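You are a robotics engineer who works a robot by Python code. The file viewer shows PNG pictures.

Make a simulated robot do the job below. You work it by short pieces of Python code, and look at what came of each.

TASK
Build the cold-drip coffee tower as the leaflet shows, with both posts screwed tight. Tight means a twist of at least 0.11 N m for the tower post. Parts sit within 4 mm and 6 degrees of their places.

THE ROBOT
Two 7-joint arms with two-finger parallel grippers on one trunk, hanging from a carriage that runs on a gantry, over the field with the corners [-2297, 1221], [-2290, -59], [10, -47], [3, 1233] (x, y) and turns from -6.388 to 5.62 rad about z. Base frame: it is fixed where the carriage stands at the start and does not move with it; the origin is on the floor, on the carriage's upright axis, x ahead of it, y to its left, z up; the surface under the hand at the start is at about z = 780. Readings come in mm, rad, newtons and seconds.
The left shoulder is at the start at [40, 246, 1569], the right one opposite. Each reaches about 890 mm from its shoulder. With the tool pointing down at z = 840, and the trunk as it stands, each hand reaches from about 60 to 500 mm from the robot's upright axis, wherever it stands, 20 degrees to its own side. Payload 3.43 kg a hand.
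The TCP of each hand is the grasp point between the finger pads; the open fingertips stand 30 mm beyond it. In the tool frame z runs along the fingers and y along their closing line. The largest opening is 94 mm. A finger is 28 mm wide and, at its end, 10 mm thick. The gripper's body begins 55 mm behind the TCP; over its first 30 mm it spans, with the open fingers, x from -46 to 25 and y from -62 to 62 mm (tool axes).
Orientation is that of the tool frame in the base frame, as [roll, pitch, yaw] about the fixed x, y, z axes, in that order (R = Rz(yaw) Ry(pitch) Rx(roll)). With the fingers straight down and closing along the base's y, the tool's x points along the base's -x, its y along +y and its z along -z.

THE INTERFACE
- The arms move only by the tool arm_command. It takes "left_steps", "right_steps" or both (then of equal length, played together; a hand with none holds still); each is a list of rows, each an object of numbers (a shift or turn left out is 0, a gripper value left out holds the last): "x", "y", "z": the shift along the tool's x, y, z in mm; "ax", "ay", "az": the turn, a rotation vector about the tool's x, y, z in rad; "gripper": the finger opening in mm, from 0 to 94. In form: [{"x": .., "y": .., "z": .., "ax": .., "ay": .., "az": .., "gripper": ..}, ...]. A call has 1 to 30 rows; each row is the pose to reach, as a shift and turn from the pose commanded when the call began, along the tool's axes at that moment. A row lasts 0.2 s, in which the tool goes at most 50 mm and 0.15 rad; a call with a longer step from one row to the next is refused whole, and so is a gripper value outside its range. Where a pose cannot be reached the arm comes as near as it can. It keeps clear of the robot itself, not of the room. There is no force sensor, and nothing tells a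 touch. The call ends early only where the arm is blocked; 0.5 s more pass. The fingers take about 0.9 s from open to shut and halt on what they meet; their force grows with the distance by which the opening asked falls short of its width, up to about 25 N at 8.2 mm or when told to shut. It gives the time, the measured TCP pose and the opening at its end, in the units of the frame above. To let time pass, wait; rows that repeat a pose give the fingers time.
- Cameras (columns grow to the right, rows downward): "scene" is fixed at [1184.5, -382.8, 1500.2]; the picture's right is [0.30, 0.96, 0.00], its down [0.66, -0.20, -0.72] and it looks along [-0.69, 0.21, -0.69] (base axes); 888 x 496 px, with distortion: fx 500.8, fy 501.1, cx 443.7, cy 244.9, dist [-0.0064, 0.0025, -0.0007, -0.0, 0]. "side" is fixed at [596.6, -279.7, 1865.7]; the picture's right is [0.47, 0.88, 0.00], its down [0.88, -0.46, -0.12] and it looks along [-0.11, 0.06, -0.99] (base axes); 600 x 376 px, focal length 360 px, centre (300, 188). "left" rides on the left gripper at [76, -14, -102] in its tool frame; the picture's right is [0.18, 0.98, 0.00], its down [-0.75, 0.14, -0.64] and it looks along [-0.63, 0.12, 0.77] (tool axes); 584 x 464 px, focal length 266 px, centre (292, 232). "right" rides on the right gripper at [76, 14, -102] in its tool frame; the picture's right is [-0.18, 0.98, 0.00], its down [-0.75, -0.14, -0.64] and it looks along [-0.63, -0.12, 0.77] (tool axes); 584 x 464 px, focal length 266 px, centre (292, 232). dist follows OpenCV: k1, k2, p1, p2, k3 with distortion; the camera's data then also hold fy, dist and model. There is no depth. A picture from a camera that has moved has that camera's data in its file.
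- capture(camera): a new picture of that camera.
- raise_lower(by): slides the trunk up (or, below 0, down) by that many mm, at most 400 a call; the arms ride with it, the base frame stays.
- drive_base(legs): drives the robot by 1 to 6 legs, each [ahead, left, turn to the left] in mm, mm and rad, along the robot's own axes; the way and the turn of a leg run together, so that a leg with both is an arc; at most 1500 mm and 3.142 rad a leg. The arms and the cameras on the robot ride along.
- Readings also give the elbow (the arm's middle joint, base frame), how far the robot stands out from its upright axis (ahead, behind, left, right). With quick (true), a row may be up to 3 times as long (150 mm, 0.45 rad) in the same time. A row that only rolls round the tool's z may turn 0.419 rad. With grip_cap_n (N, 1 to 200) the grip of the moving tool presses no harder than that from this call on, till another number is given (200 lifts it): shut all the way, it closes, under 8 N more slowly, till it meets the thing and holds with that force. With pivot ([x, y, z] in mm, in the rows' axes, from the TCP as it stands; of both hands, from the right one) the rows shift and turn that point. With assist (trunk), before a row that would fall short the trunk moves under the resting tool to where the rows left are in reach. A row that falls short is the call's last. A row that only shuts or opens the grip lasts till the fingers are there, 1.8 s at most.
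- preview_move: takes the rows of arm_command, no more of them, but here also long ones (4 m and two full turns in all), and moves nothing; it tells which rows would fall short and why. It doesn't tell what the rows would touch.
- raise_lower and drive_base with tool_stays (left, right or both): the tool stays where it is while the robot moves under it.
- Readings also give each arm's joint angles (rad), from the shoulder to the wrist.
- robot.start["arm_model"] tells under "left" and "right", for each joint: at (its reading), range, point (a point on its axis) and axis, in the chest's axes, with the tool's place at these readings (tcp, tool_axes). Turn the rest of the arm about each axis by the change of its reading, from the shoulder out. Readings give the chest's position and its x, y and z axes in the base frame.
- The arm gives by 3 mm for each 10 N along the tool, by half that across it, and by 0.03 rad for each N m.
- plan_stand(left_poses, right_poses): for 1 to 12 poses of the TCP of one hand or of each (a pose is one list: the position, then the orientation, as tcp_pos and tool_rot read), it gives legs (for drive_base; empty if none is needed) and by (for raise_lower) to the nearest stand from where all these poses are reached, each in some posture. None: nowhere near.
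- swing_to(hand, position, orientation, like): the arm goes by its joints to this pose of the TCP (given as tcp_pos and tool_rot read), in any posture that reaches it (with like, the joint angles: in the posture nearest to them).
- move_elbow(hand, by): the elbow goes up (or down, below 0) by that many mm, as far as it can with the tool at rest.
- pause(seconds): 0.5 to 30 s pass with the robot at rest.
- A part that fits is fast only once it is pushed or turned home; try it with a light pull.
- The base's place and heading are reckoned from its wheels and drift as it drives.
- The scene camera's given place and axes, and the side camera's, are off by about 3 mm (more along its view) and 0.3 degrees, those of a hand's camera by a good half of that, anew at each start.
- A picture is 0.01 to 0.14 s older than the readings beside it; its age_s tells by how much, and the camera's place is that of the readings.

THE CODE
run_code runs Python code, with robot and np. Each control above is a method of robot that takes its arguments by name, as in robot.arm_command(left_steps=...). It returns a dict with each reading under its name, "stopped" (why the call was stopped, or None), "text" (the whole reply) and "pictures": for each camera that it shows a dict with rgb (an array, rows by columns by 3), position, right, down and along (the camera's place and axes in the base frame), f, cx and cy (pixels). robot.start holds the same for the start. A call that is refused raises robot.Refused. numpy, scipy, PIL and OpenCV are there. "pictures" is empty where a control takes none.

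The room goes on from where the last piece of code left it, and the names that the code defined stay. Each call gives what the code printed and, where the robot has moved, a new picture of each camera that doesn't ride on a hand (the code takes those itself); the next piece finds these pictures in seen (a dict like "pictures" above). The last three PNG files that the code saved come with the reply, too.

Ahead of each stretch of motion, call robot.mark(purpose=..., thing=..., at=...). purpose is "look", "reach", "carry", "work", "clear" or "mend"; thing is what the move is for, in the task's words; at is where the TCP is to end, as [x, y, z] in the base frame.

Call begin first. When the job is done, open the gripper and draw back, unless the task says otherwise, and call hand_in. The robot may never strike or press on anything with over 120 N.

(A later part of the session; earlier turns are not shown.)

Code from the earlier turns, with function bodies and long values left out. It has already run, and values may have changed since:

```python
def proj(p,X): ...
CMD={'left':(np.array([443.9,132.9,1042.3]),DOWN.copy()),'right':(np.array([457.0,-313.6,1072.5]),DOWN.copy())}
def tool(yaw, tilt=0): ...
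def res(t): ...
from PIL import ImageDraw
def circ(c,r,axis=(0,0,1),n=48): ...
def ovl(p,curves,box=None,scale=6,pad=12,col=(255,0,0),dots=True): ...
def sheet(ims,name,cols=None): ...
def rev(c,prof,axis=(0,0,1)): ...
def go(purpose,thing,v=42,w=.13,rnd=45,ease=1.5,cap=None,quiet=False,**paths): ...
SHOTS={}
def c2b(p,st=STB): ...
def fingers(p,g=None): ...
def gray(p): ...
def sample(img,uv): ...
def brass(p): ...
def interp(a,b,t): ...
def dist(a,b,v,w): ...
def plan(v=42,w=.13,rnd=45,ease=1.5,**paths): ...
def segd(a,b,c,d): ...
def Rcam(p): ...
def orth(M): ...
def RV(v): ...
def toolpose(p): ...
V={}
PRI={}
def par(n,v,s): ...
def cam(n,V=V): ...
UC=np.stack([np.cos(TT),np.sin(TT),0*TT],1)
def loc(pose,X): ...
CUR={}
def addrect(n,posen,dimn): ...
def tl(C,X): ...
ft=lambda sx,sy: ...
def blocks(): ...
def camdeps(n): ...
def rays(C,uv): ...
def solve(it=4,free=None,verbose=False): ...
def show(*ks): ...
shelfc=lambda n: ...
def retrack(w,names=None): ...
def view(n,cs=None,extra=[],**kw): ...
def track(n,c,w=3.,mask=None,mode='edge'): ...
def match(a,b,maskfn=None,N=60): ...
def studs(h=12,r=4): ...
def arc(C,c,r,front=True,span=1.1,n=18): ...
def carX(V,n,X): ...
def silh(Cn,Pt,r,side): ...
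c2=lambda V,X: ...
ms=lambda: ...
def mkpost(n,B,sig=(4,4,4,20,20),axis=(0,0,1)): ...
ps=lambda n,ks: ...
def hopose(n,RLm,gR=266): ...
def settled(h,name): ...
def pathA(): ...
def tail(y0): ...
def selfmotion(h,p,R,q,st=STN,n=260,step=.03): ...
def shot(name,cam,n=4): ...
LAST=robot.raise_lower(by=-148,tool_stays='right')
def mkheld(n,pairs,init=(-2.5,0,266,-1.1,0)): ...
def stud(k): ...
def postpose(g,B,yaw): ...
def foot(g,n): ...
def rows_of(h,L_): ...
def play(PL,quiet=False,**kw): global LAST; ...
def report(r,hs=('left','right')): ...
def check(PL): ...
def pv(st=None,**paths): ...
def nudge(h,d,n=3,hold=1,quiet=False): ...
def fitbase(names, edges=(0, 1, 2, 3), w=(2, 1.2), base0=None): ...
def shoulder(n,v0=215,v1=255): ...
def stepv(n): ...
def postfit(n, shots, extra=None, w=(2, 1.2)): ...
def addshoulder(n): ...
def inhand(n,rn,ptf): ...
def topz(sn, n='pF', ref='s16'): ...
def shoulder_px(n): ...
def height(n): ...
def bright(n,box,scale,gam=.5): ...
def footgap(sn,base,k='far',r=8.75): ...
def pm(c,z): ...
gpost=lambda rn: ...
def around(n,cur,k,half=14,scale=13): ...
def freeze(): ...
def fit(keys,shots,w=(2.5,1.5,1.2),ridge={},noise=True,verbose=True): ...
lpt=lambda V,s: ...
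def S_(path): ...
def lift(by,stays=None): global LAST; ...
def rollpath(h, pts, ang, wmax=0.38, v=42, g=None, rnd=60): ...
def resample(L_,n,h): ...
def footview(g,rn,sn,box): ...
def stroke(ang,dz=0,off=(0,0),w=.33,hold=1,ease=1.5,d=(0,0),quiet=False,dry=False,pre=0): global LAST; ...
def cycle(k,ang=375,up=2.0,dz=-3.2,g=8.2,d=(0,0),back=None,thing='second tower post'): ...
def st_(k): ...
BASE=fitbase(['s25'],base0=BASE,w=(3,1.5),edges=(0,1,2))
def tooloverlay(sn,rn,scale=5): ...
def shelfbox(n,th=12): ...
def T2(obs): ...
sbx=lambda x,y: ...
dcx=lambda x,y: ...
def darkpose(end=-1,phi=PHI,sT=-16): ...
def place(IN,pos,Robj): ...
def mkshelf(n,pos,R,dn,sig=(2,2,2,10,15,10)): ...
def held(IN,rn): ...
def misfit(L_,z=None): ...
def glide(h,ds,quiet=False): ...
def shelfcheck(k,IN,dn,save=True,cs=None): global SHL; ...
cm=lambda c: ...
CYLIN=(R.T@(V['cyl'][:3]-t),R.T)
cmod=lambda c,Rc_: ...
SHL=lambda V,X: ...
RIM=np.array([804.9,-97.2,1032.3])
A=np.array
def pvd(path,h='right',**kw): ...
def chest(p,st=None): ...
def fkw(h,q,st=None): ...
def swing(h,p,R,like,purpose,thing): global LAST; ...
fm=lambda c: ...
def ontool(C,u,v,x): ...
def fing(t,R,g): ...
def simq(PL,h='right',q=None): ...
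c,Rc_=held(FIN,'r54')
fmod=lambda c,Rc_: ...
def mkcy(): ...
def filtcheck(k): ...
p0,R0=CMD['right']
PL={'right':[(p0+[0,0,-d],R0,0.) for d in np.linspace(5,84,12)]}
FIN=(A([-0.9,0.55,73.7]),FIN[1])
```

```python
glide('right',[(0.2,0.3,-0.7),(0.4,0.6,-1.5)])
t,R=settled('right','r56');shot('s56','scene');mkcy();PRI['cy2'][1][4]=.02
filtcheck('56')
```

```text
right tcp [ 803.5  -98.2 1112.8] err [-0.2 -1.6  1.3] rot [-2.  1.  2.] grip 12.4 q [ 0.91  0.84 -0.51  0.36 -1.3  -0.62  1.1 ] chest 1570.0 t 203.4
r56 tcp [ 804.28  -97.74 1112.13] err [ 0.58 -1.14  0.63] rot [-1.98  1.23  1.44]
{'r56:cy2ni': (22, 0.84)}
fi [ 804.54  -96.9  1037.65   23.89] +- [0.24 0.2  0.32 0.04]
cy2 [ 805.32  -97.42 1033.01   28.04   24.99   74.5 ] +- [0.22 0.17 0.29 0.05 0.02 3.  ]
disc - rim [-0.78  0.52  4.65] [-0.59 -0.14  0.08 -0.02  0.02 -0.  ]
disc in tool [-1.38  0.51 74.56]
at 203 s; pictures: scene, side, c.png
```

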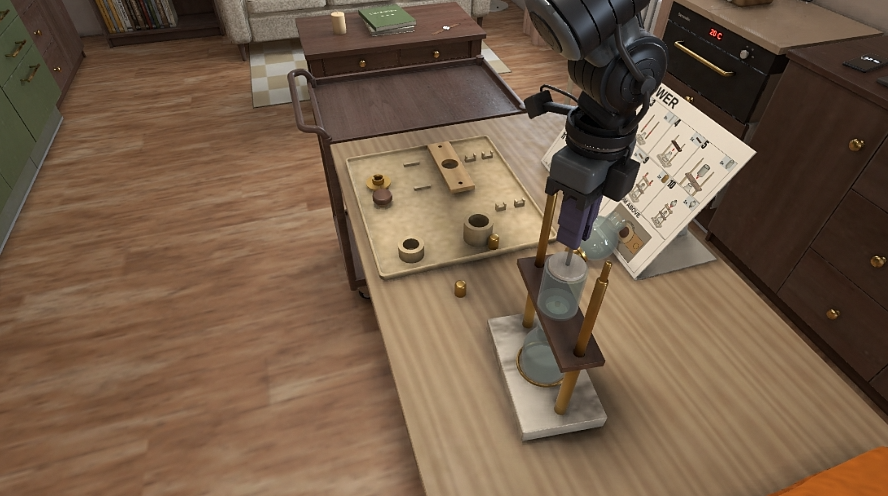

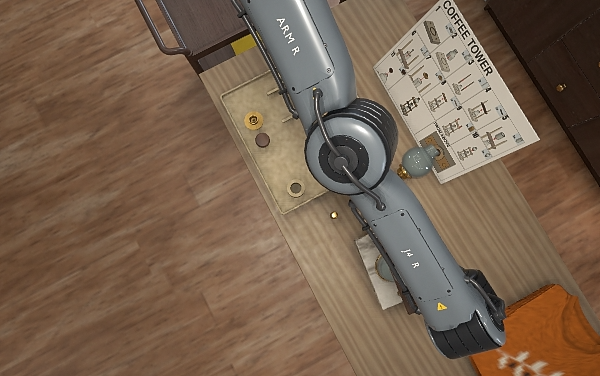

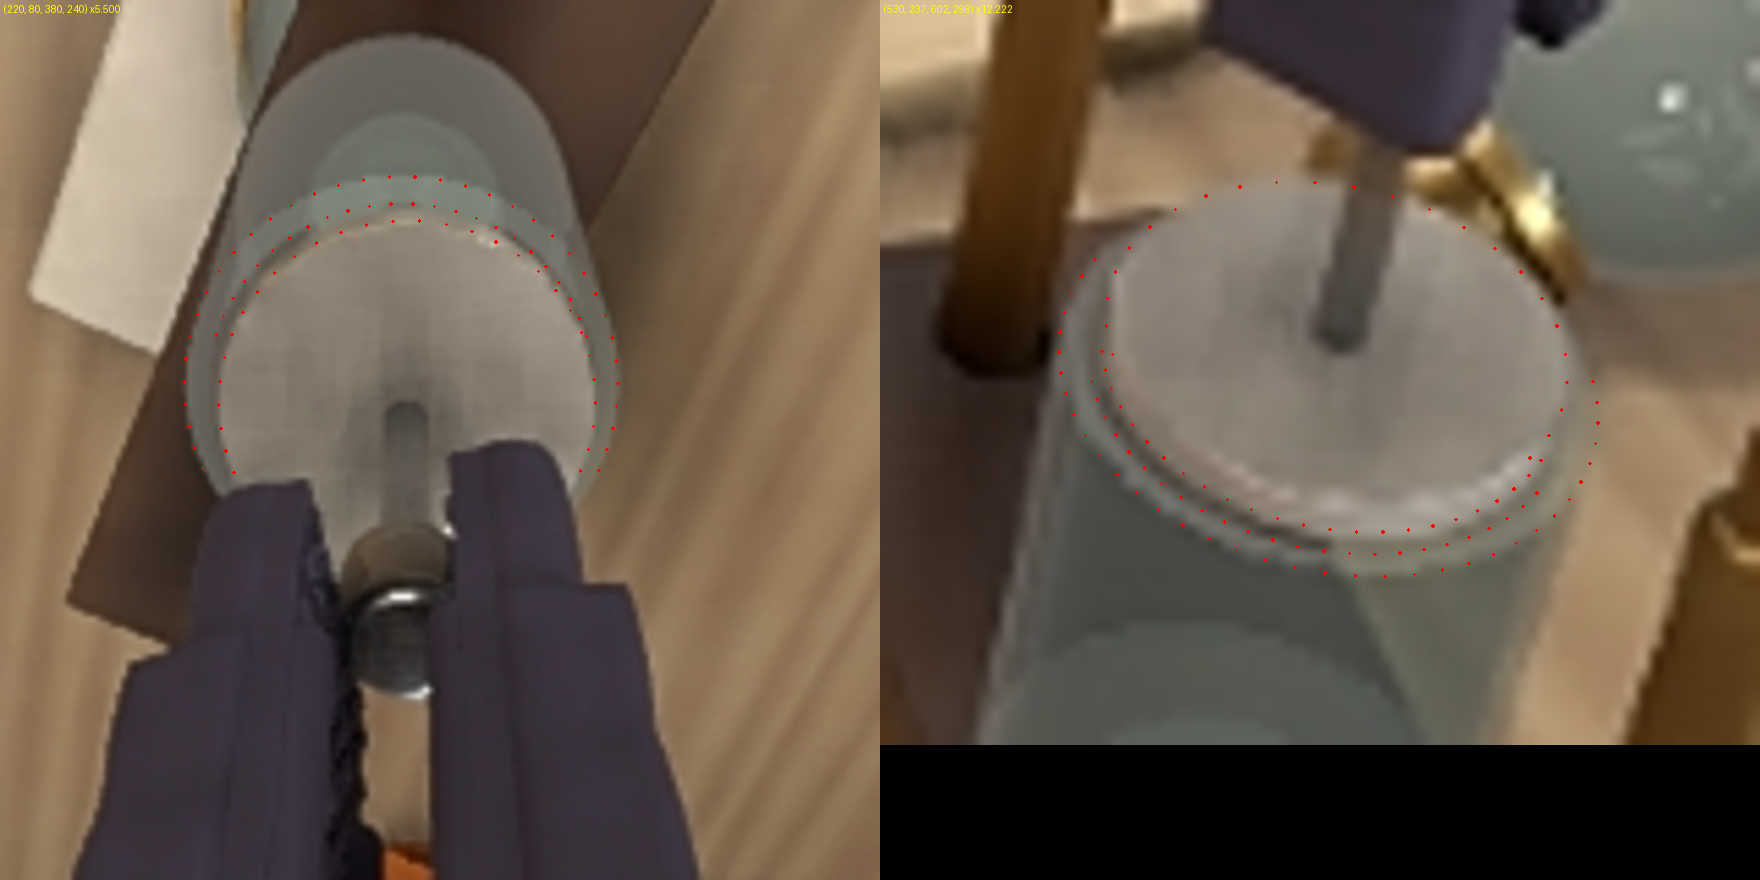

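```python
robot.mark(purpose='carry',thing='filter',at=[804.,-97.,1038.])
lift(-6)
t,R=settled('right','r57');shot('s57','scene');mkcy();PRI['cy2'][1][4]=.02
FIN=(A([-1.35,0.5,74.5]),FIN[1]);filtcheck('57')
```

```text
left tcp [ 131.6  260.5 1054.7] err [1.6 0.5 0.7] rot [-3. -1. -3.] grip 40.6 q [-0.25  0.1  -0.44  1.96 -0.09 -1.69  0.47] chest 1564.8 t 204.1
right tcp [ 804.9  -96.7 1104.5] err [ 1.2 -0.1 -1. ] rot [-2.  1.  2.] grip 12.4 q [ 0.9   0.83 -0.48  0.36 -1.29 -0.65  1.09] chest 1564.8 t 204.1
r57 tcp [ 804.4   -96.51 1104.74] err [ 0.7   0.09 -0.76] rot [-2.26  0.89  1.22]
{'r57:cy2ni': (23, 0.48)}
fi [ 804.9   -96.5  1031.18   23.86] +- [0.24 0.2  0.31 0.04]
cy2 [ 804.97  -97.19 1032.62   28.     25.     74.5 ] +- [0.21 0.18 0.29 0.05 0.02 3.  ]
disc - rim [-0.07  0.69 -1.43] [-0.58 -0.96  0.77 -0.02  0.01  0.  ]
disc in tool [-1.57  0.42 74.32]
at 204 s; pictures: scene, side, c.png
```

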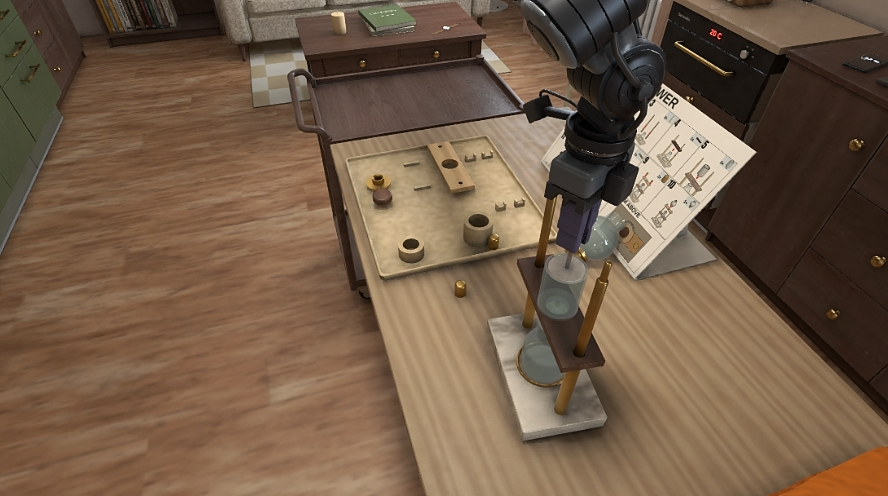

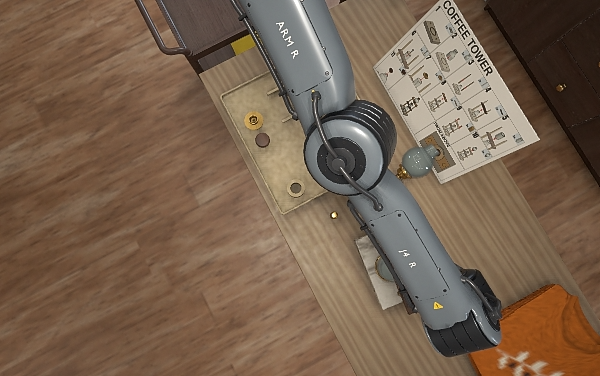

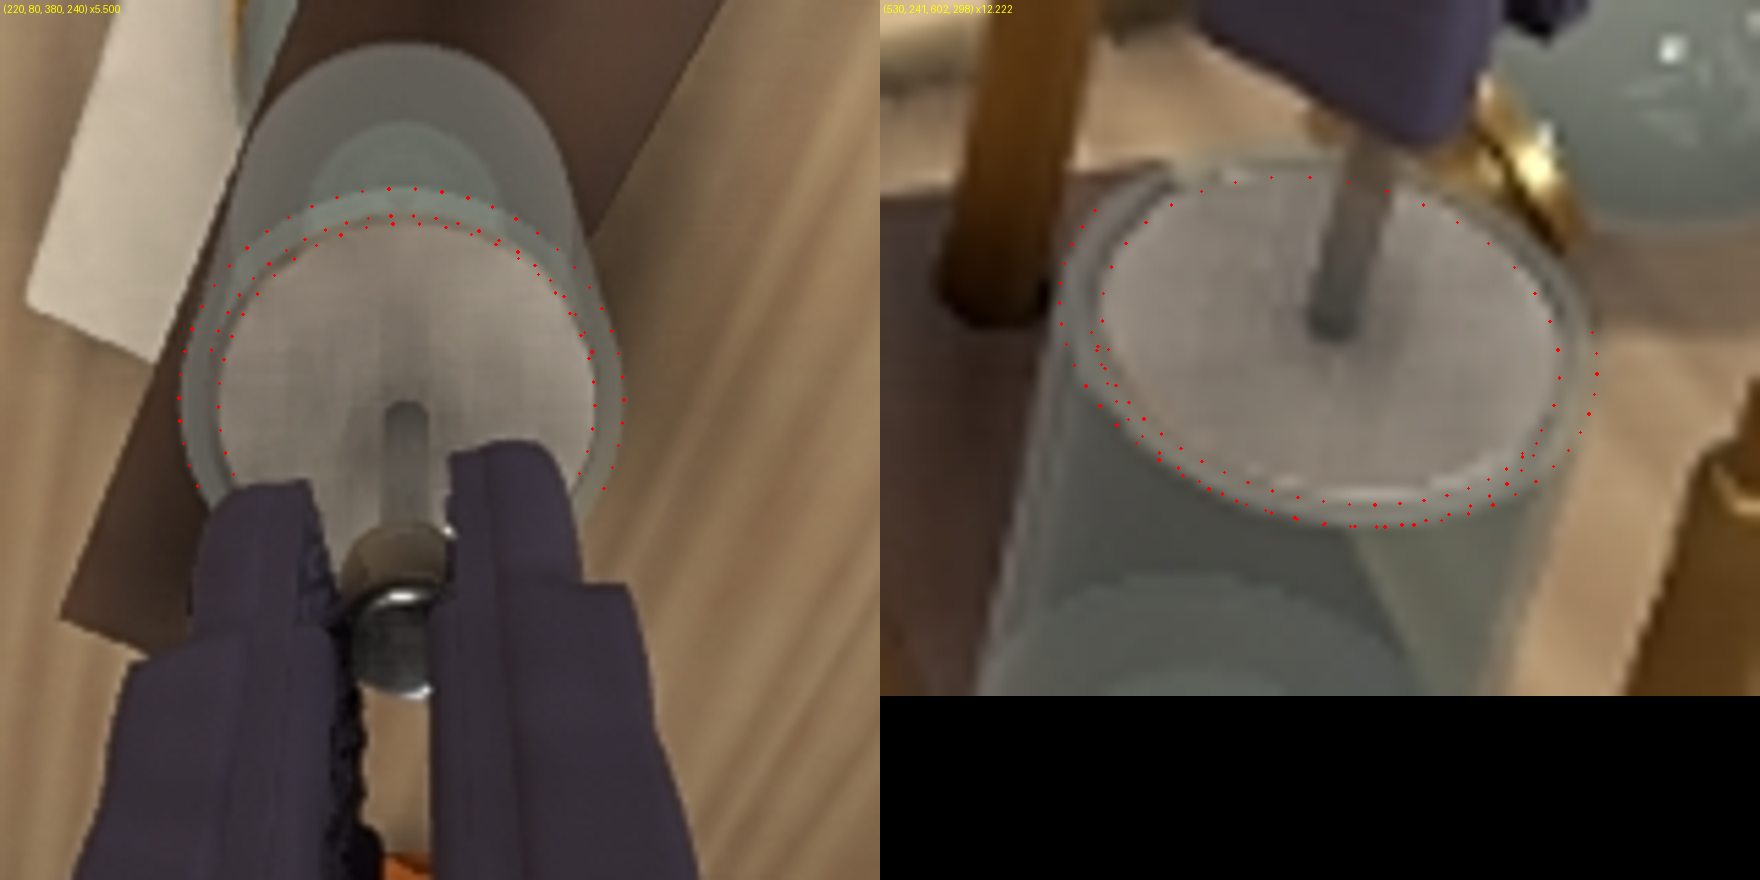

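```python
lift(-41)
t,R=settled('right','r58');shot('s58','scene');mkcy();PRI['cy2'][1][4]=.02
if 'nr58' not in V: par('nr58',np.zeros(6),[1,1,1,.5,.5,.5])
fit(['cy2'],{'r58':['cy2n','cy2ni'],'s58':['cy2n','cy2ni','cy2l','cy2r']},w=(2.5,1.5,1.))
t,R=cam('r58')['tcp'];print('rim in tool',R.T@(V['cy2'][:3]-t))
sheet([view('r58',['cy2o','cy2ni'],extra=fing(t,R,12.4)[::3],box=(200,90,400,280),scale=4.5),view('s58',['cy2o'],extra=fing(t,R,12.4)[::3],scale=850,pad=24)],'c.png')
```

```text
left tcp [ 130.7  260.  1012.2] err [ 0.7  0.  -0.8] rot [-3. -1. -3.] grip 40.6 q [-0.25  0.1  -0.44  1.97 -0.09 -1.7   0.47] chest 1521.8 t 205.2
right tcp [ 803.7  -96.6 1065. ] err [0.  0.  0.5] rot [-2.  1.  2.] grip 12.4 q [ 0.91  0.84 -0.49  0.36 -1.3  -0.64  1.1 ] chest 1521.8 t 205.2
r58 tcp [ 804.39  -96.39 1064.52] err [0.69 0.21 0.02] rot [-2.24 -0.05  1.93]
{}
cy2 [ 804.71  -96.95 1032.56   28.06   25.     74.5 ] +- [0.4  0.31 0.52 0.06 0.02 3.  ]
rim in tool [-0.96 -0.36 32.18]
at 205 s; pictures: scene, side, c.png
```

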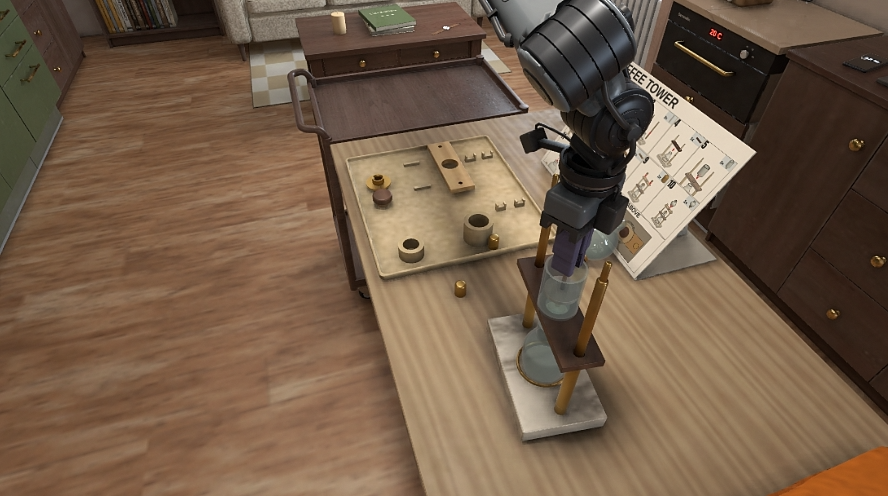

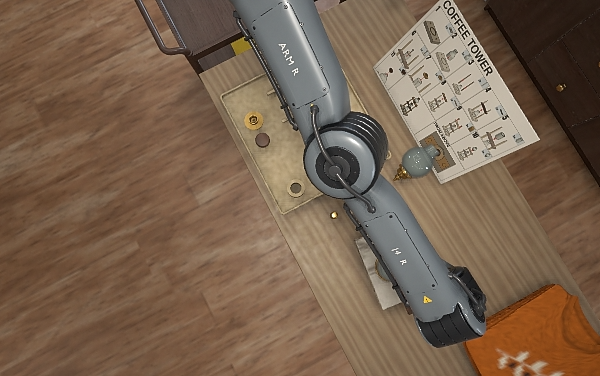

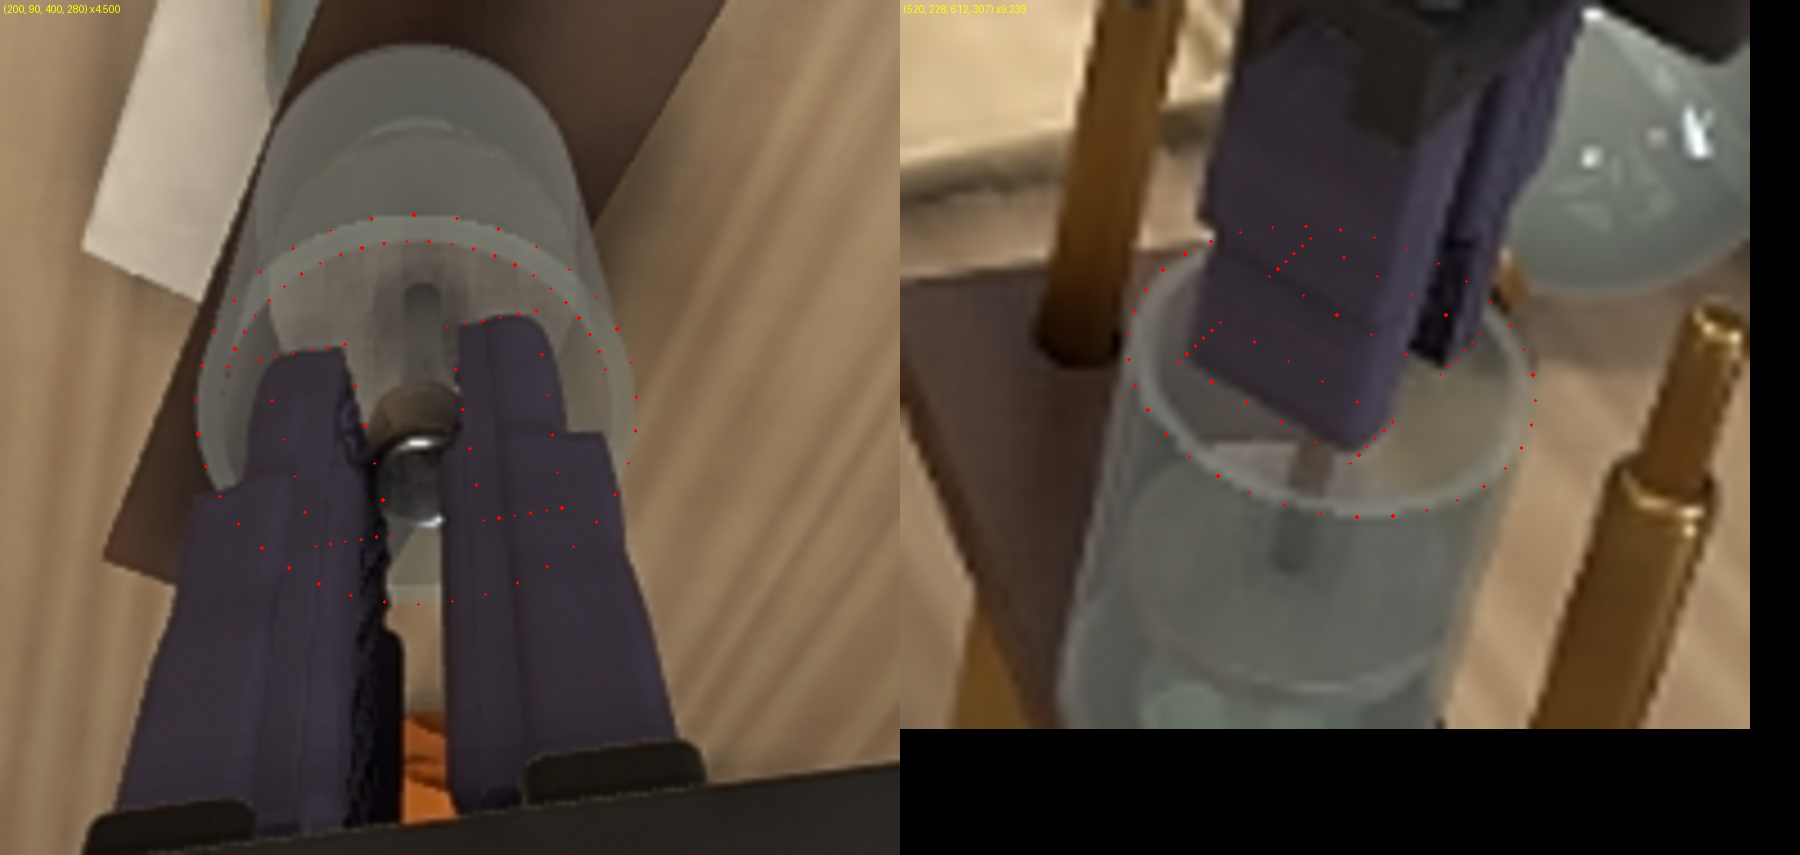

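```python
lift(-26)
t,R=settled('right','r59');shot('s59','scene');mkcy();PRI['cy2'][1][4]=.02
if 'nr59' not in V: par('nr59',np.zeros(6),[1,1,1,.5,.5,.5])
fit(['cy2'],{'r59':['cy2n','cy2ni'],'s59':['cy2n','cy2l','cy2r']},w=(2.5,1.5,1.))
t,R=cam('r59')['tcp'];print('rim in tool',R.T@(V['cy2'][:3]-t))
c,Rc_=held(FIN,'r59');print('disc top',c)
sheet([view('r59',['cy2o'],extra=fmod(c,Rc_)[:2],box=(200,90,400,280),scale=4.5),view('s59',['cy2o'],extra=fmod(c,Rc_)[1:2],scale=850,pad=14)],'c.png')
```

```text
left tcp [131.8 259.2 987.2] err [ 1.8 -0.8  0.2] rot [-3. -1. -3.] grip 40.6 q [-0.25  0.11 -0.44  1.97 -0.08 -1.7   0.46] chest 1496.8 t 206.3
right tcp [ 804.7  -97.8 1040.8] err [ 1.  -1.2  2.3] rot [ 1.  0. -0.] grip 12.4 q [ 0.91  0.84 -0.51  0.37 -1.31 -0.62  1.11] chest 1496.8 t 206.3
r59 tcp [ 805.03  -97.12 1041.  ] err [ 1.33 -0.52  2.5 ] rot [-0.41 -0.23 -0.16]
{}
cy2 [ 804.53  -96.81 1032.28   28.06   25.     74.5 ] +- [0.41 0.32 0.53 0.06 0.02 3.  ]
rim in tool [-0.57  1.08  9.12]
disc top [805.51 -96.95 966.9 ]
at 206 s; pictures: scene, side, c.png
```

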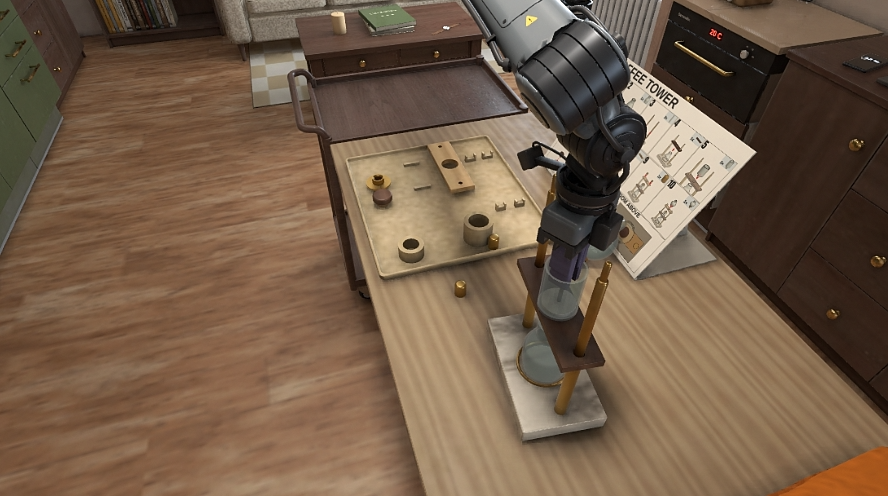

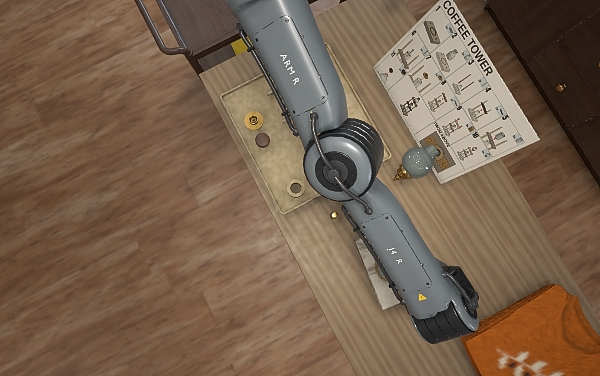

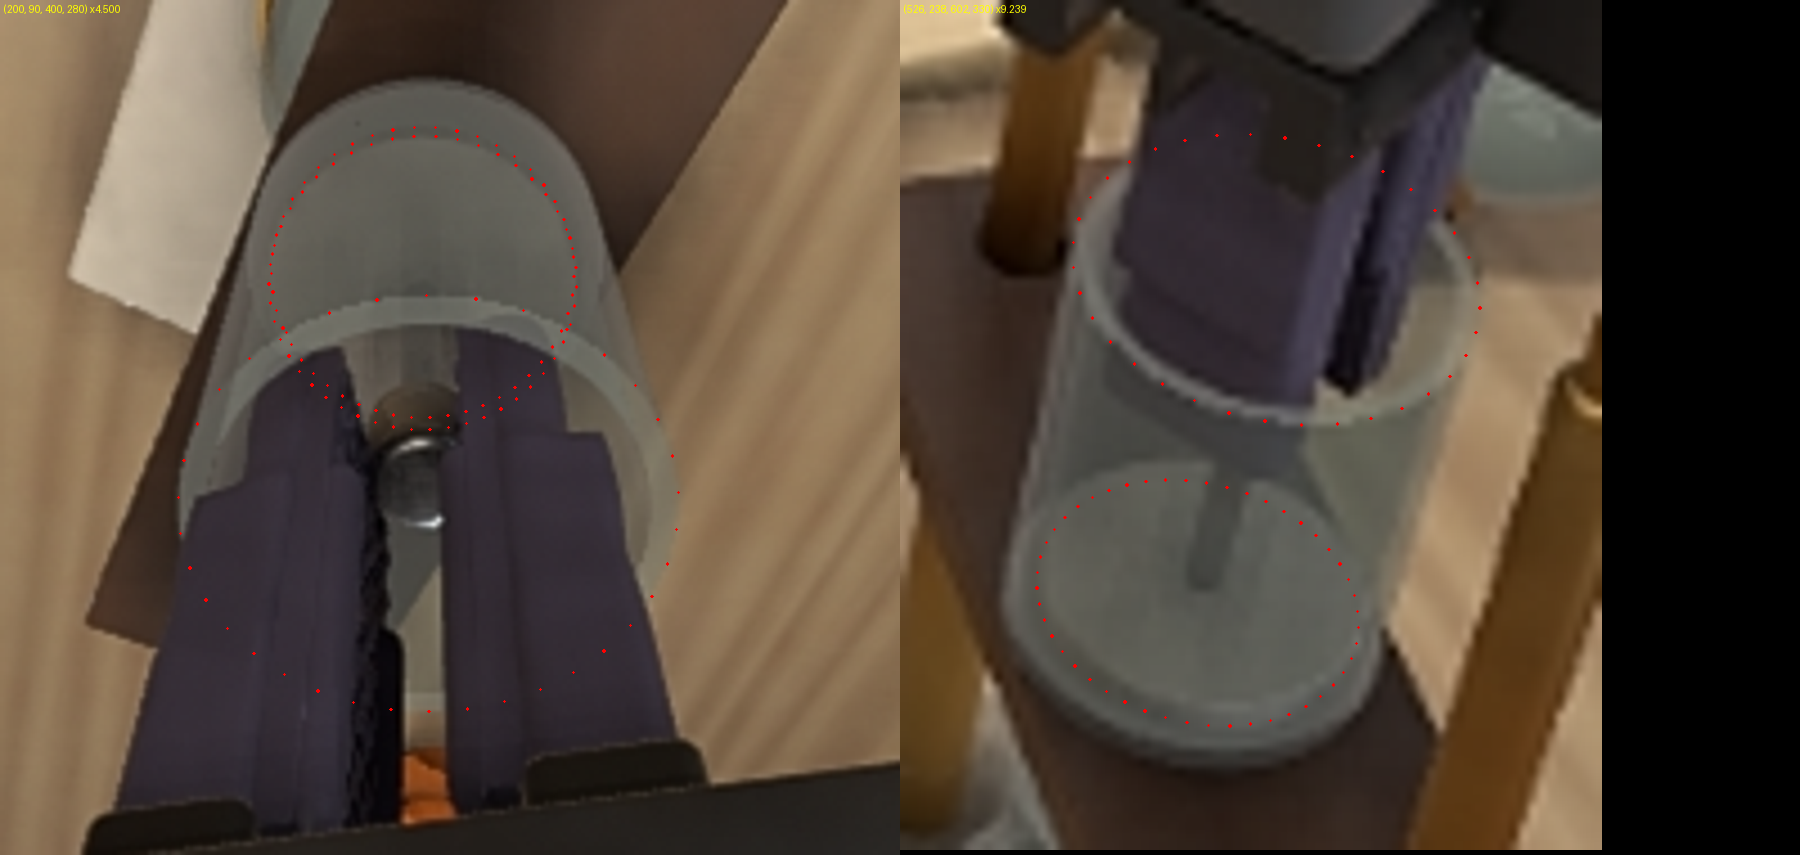

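```python
p0,R0=CMD['right']
robot.mark(purpose='clear',thing='filter',at=[float(x) for x in p0+[0,0,50]])
play({'right':[(p0+[0,0,1.5],R0,0.),(p0+[0,0,1.5],R0,16.6)]},True);print(LAST['right_gripper_width'])
glide('right',[(0,0,4),(0,0,10),(0,0,19),(0,0,30),(0,0,41),(0,0,48)])
t,R=settled('right','r60');shot('s60','scene');shot('d60','side');mkcy();PRI['cy2'][1][4]=.02
if 'nr60' not in V: par('nr60',np.zeros(6),[1,1,1,.5,.5,.5])
fit(['cy2'],{'r60':['cy2n','cy2ni'],'s60':['cy2n','cy2l','cy2r']},w=(2.5,1.5,1.))
c=np.r_[V['cy2'][:2],966.5]
print('base',fitbase(['s60'],base0=BASE,edges=(0,1,2)),BASE)
sheet([view('r60',['cy2o'],extra=fmod(c,np.eye(3)),box=(200,70,400,260),scale=4.5),view('s60',['cy2o'],extra=fmod(c,np.eye(3)),scale=850,pad=14)],'c.png')
```

```text
16.1
right tcp [ 803.4  -98.3 1088.8] err [-0.3 -1.7  0.8] rot [-5. -3. -1.] grip 16.1 q [ 0.96  0.95 -0.71  0.59 -1.46 -0.47  1.36] chest 1494.8 t 209.0
r60 tcp [ 803.06  -98.38 1088.22] err [-0.64 -1.78  0.22] rot [-3.21 -1.74 -0.62]
{}
cy2 [ 804.74  -96.99 1032.53   28.08   25.     74.5 ] +- [0.42 0.32 0.54 0.06 0.02 3.  ]
base [ 804.92  -96.63  808.73 -110.54] [ 804.86  -96.58  808.73 -112.84]
at 209 s; pictures: scene, side, c.png
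```

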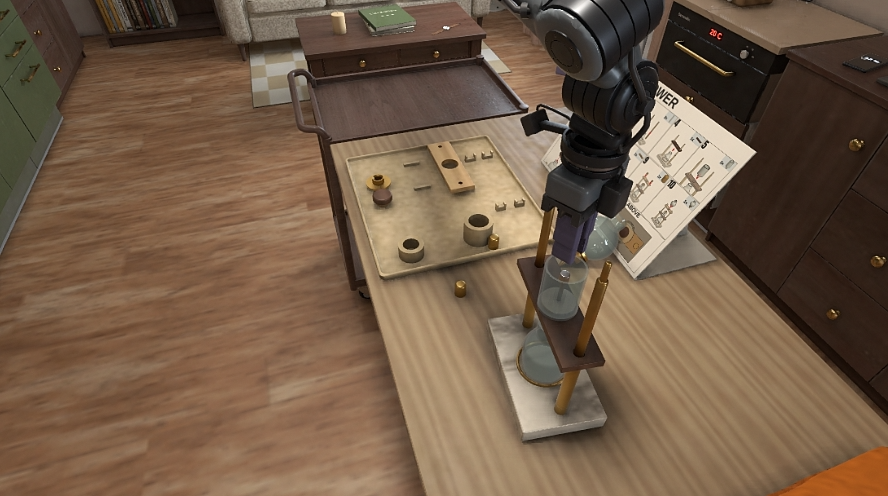

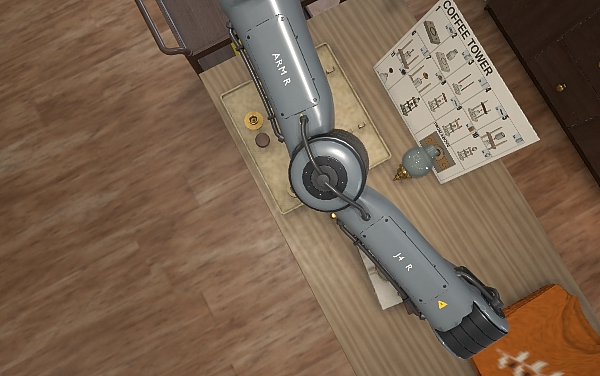

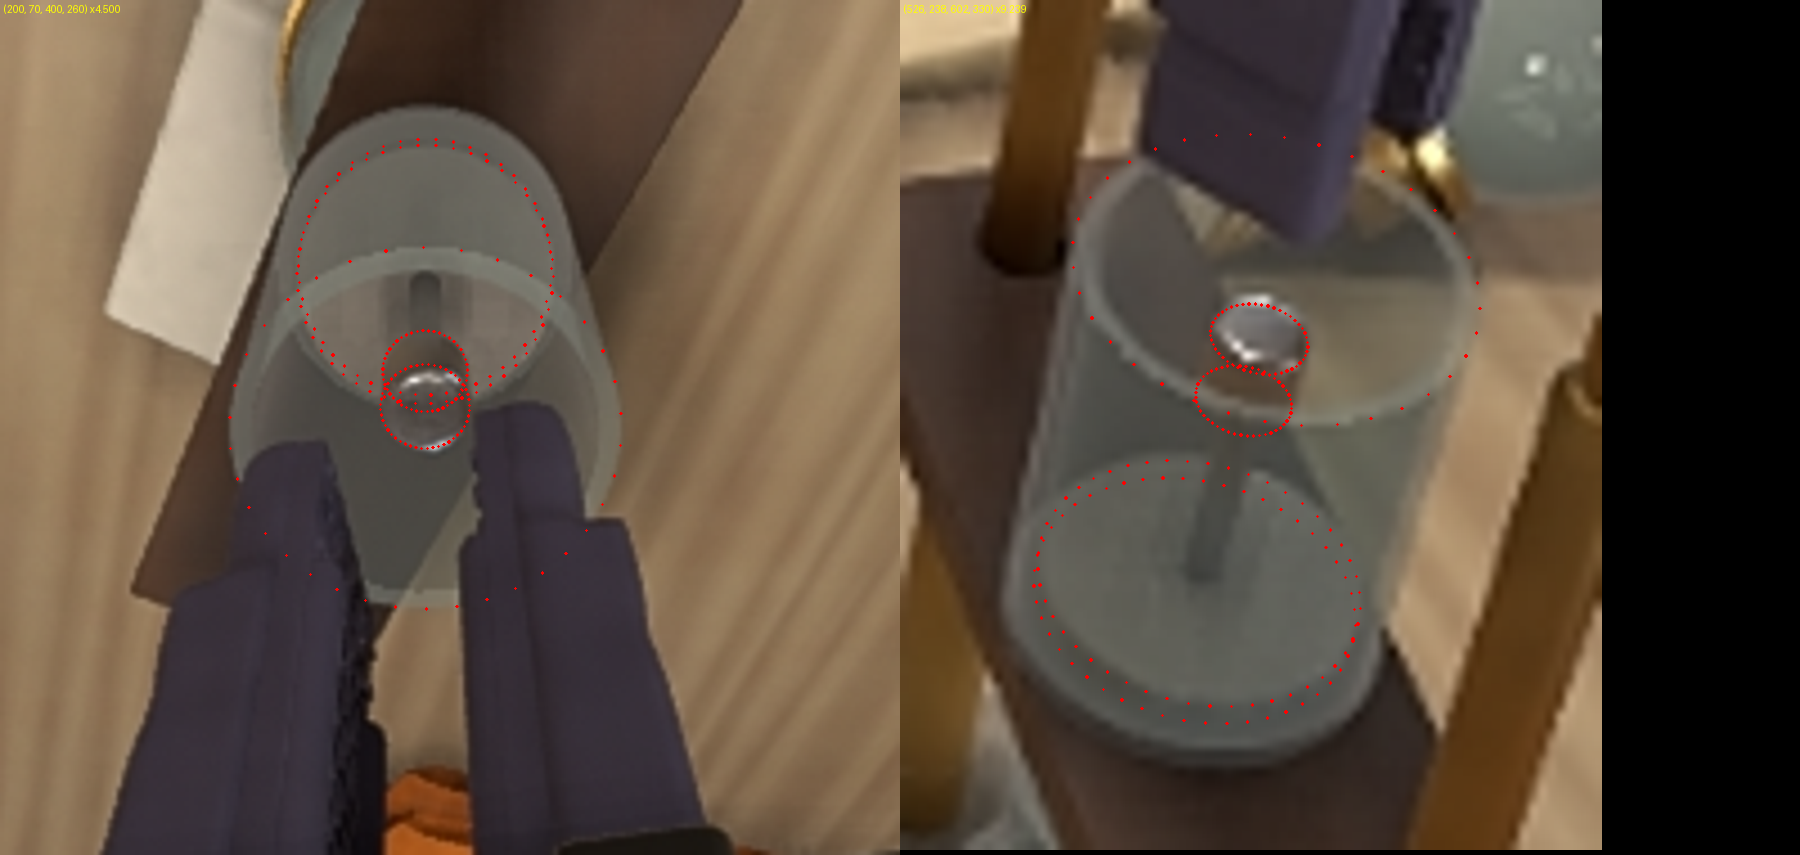

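```python
c46,R46=held(CYLIN,'r46');c=V['cy2'][:3]
def zo(n,c,box,sc,ds=(72.5,75.5)):
    C=dict(cam(n));C['rgb']=(255*(C['rgb']/255.)**.6).astype(np.uint8)
    return ovl(C,[arc(C,c-[0,0,d],28.1,True,1.5,9) for d in ds],box=box,scale=sc)
sheet([zo('s46',c46,(532,270,598,325),13),zo('s49',c,(528,280,594,335),13),zo('r46',c46,(240,95,350,185),7.8),zo('r49',c,(240,75,350,165),7.8)],'c.png',2)
```

```text
at 209 s; pictures: c.png
```

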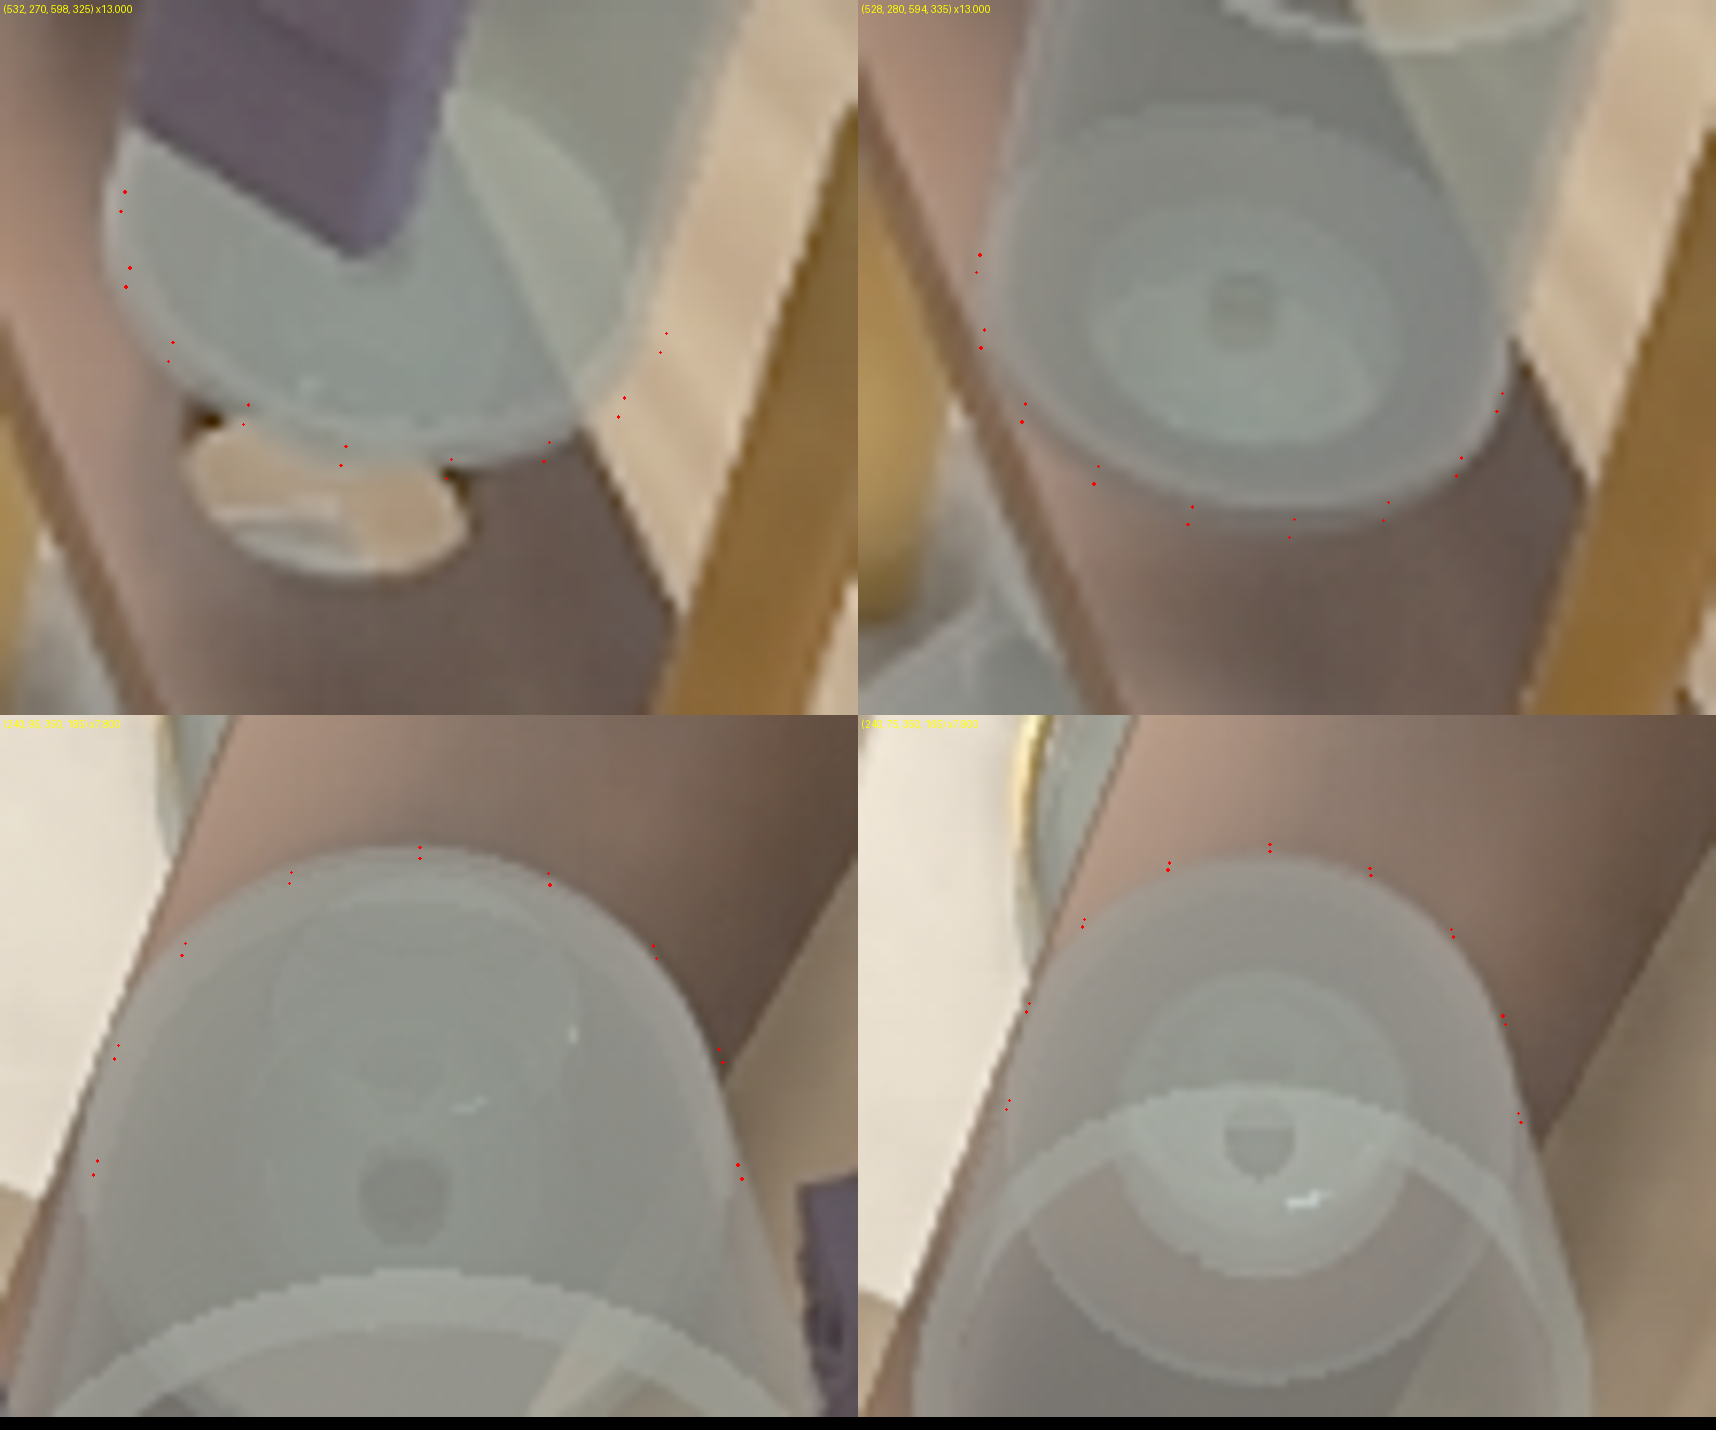

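```python
RIM=A([804.8,-97.0,1032.5])
def seenin(X,maxz=400,cams=('left','right')):
    o=[]
    for n in SHOTS:
        if SHOTS[n]['cam'] not in cams:continue
        C=cam(n);z=(A(X)-C['position'])@C['along'];uv=proj(C,X)[0];H,W=C['rgb'].shape[:2]
        lim=(252+(uv[0]-119)*.123 if C['cam']=='left' else 293-(uv[0]-116)*.123) if 80<uv[0]<500 else 400
        if 0<z<maxz and 10<uv[0]<W-10 and 10<uv[1]<lim:o.append((n,round(z),uv.round().tolist()))
    return o
LID=A([236,-246,800.]);print(seenin(LID))
def crop(n,X,half,size=450,cur=[],gam=.75):
    C=dict(cam(n));C['rgb']=(255*(C['rgb']/255.)**gam).astype(np.uint8);uv=proj(C,X)[0];h=half*C['f']/((A(X)-C['position'])@C['along']);b=(int(uv[0]-h),int(uv[1]-h),int(uv[0]-h)+int(2*h),int(uv[1]-h)+int(2*h))
    o=ovl(C,cur,box=b,scale=size/int(2*h));ImageDraw.Draw(o).text((3,15),n,fill=(255,255,0));return o
ns=[x[0] for x in seenin(LID)]
sheet([crop(n,LID,50) for n in ns[-10:]+['s51','d51']],'c.png',4)
```

```text
[('l8', 271, [19.0, 27.0]), ('r27', 376, [556.0, 90.0]), ('r34', 263, [202.0, 180.0]), ('r35', 248, [206.0, 244.0]), ('r36', 248, [208.0, 244.0]), ('r51', 280, [133.0, 243.0]), ('r52', 246, [110.0, 275.0]), ('r53', 247, [109.0, 276.0])]
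at 209 s; pictures: c.png
```

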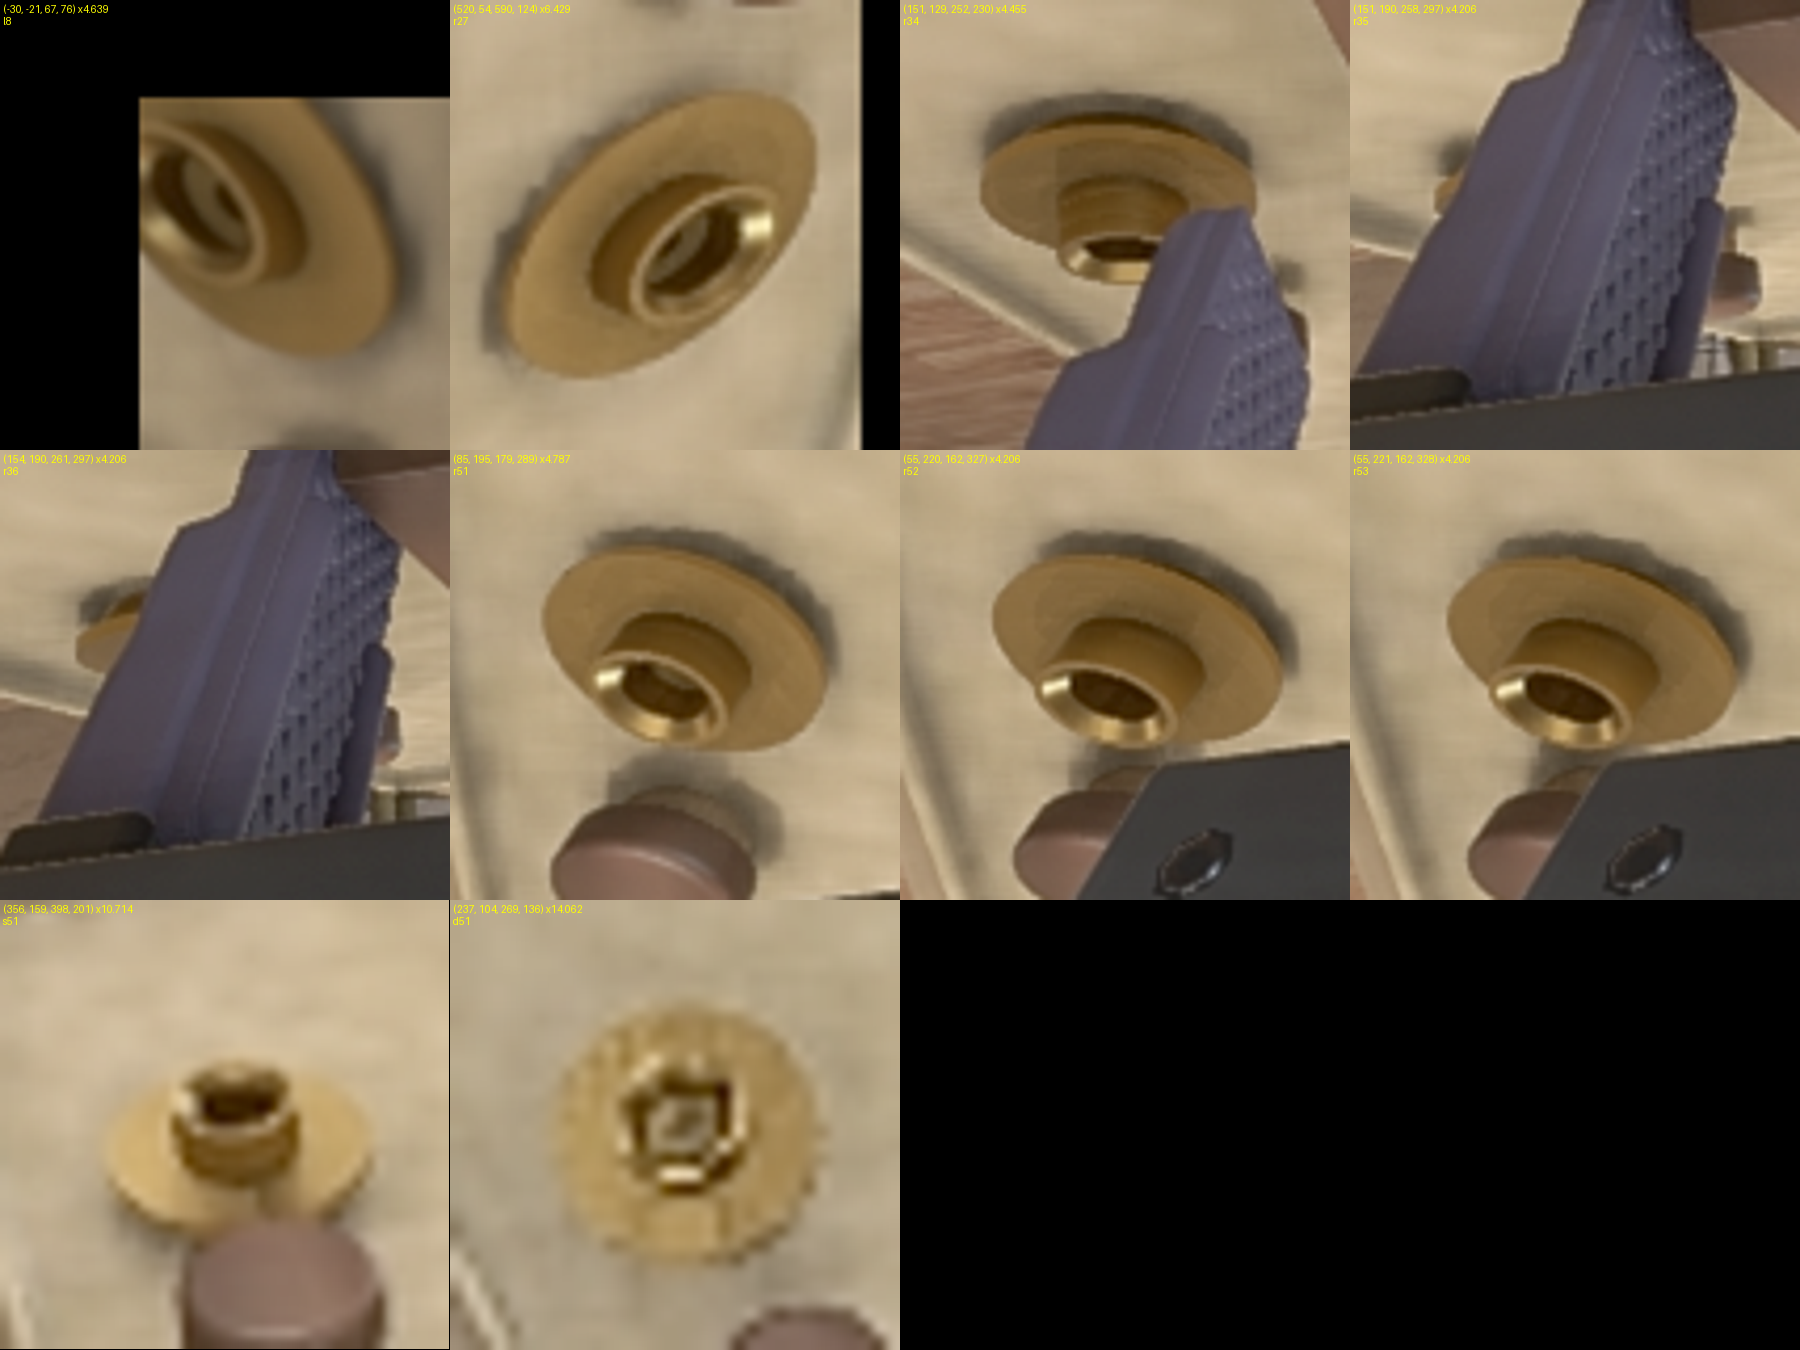

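```python
print('knob top',T2([('r27',520+252/6.429,54+255/6.429),('r51',85+210/4.787,195+246/4.787),('r52',55+206/4.206,220+254/4.206),('s51',356+237/10.714,159+198/10.714)]))
par('li',[233,-246,798,29.5],[4,4,4,2]);par('lk',[15.,14.],[5,2])
CUR['lif']=(lambda V,C:V['li'][:3]+UC*V['li'][3],['li'])
CUR['lifs']=(lambda V,C:arc(C,V['li'][:3],V['li'][3],False,1.8,30),['li'])
CUR['lik']=(lambda V,C:V['li'][:3]+[0,0,V['lk'][0]]+UC*V['lk'][1],['li','lk'])
CUR['likb']=(lambda V,C:arc(C,V['li'][:3],V['lk'][1],True,1.5,20),['li','lk'])
k=T2([('r27',520+252/6.429,54+255/6.429),('r51',85+210/4.787,195+246/4.787),('r52',55+206/4.206,220+254/4.206),('s51',356+237/10.714,159+198/10.714)])[0]
par('li',[k[0],k[1],k[2]-15,29.5],[4,4,4,2])
for n in('r34','r51','r52','r53','r27'):
    if 'n'+n not in V: par('n'+n,np.zeros(6),[1,1,1,.5,.5,.5])
fit(['li','lk'],{'r27':['lif','lik','likb'],'r51':['lif','lik','likb'],'r52':['lif','lik','likb'],'s51':['lifs','likb'],'d51':['lif']},w=(2,1.5,1.),noise=False)
cur=lambda n,cs:[CUR[c][0](V,cam(n)) for c in cs]
sheet([crop(n,LID,45,480,cur(n,['lif','lik','likb'])+[circ(np.r_[V['li'][:2],786.2],24)]) for n in ['r27','r34','r51','r52','s51','d51']],'c.png',3)
```

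```text
knob top (array([ 232.92, -245.6 ,  808.61]), [array([0.5, 0. ]), array([0.1, 0.4]), array([ 1.1, -0.4]), array([-0.2,  0. ])])
{'r27:lik': (26, 0.71), 'r51:lif': (35, 0.43), 'r51:lik': (32, 0.43), 'r52:lif': (33, 0.8), 'r52:lik': (30, 0.55), 'r52:likb': (20, 0.58)}
li [ 233.16 -245.7   795.67   29.38] +- [0.11 0.08 0.13 0.1 ]
lk [13.22 13.42] +- [0.18 0.08]
at 209 s; pictures: c.png
```

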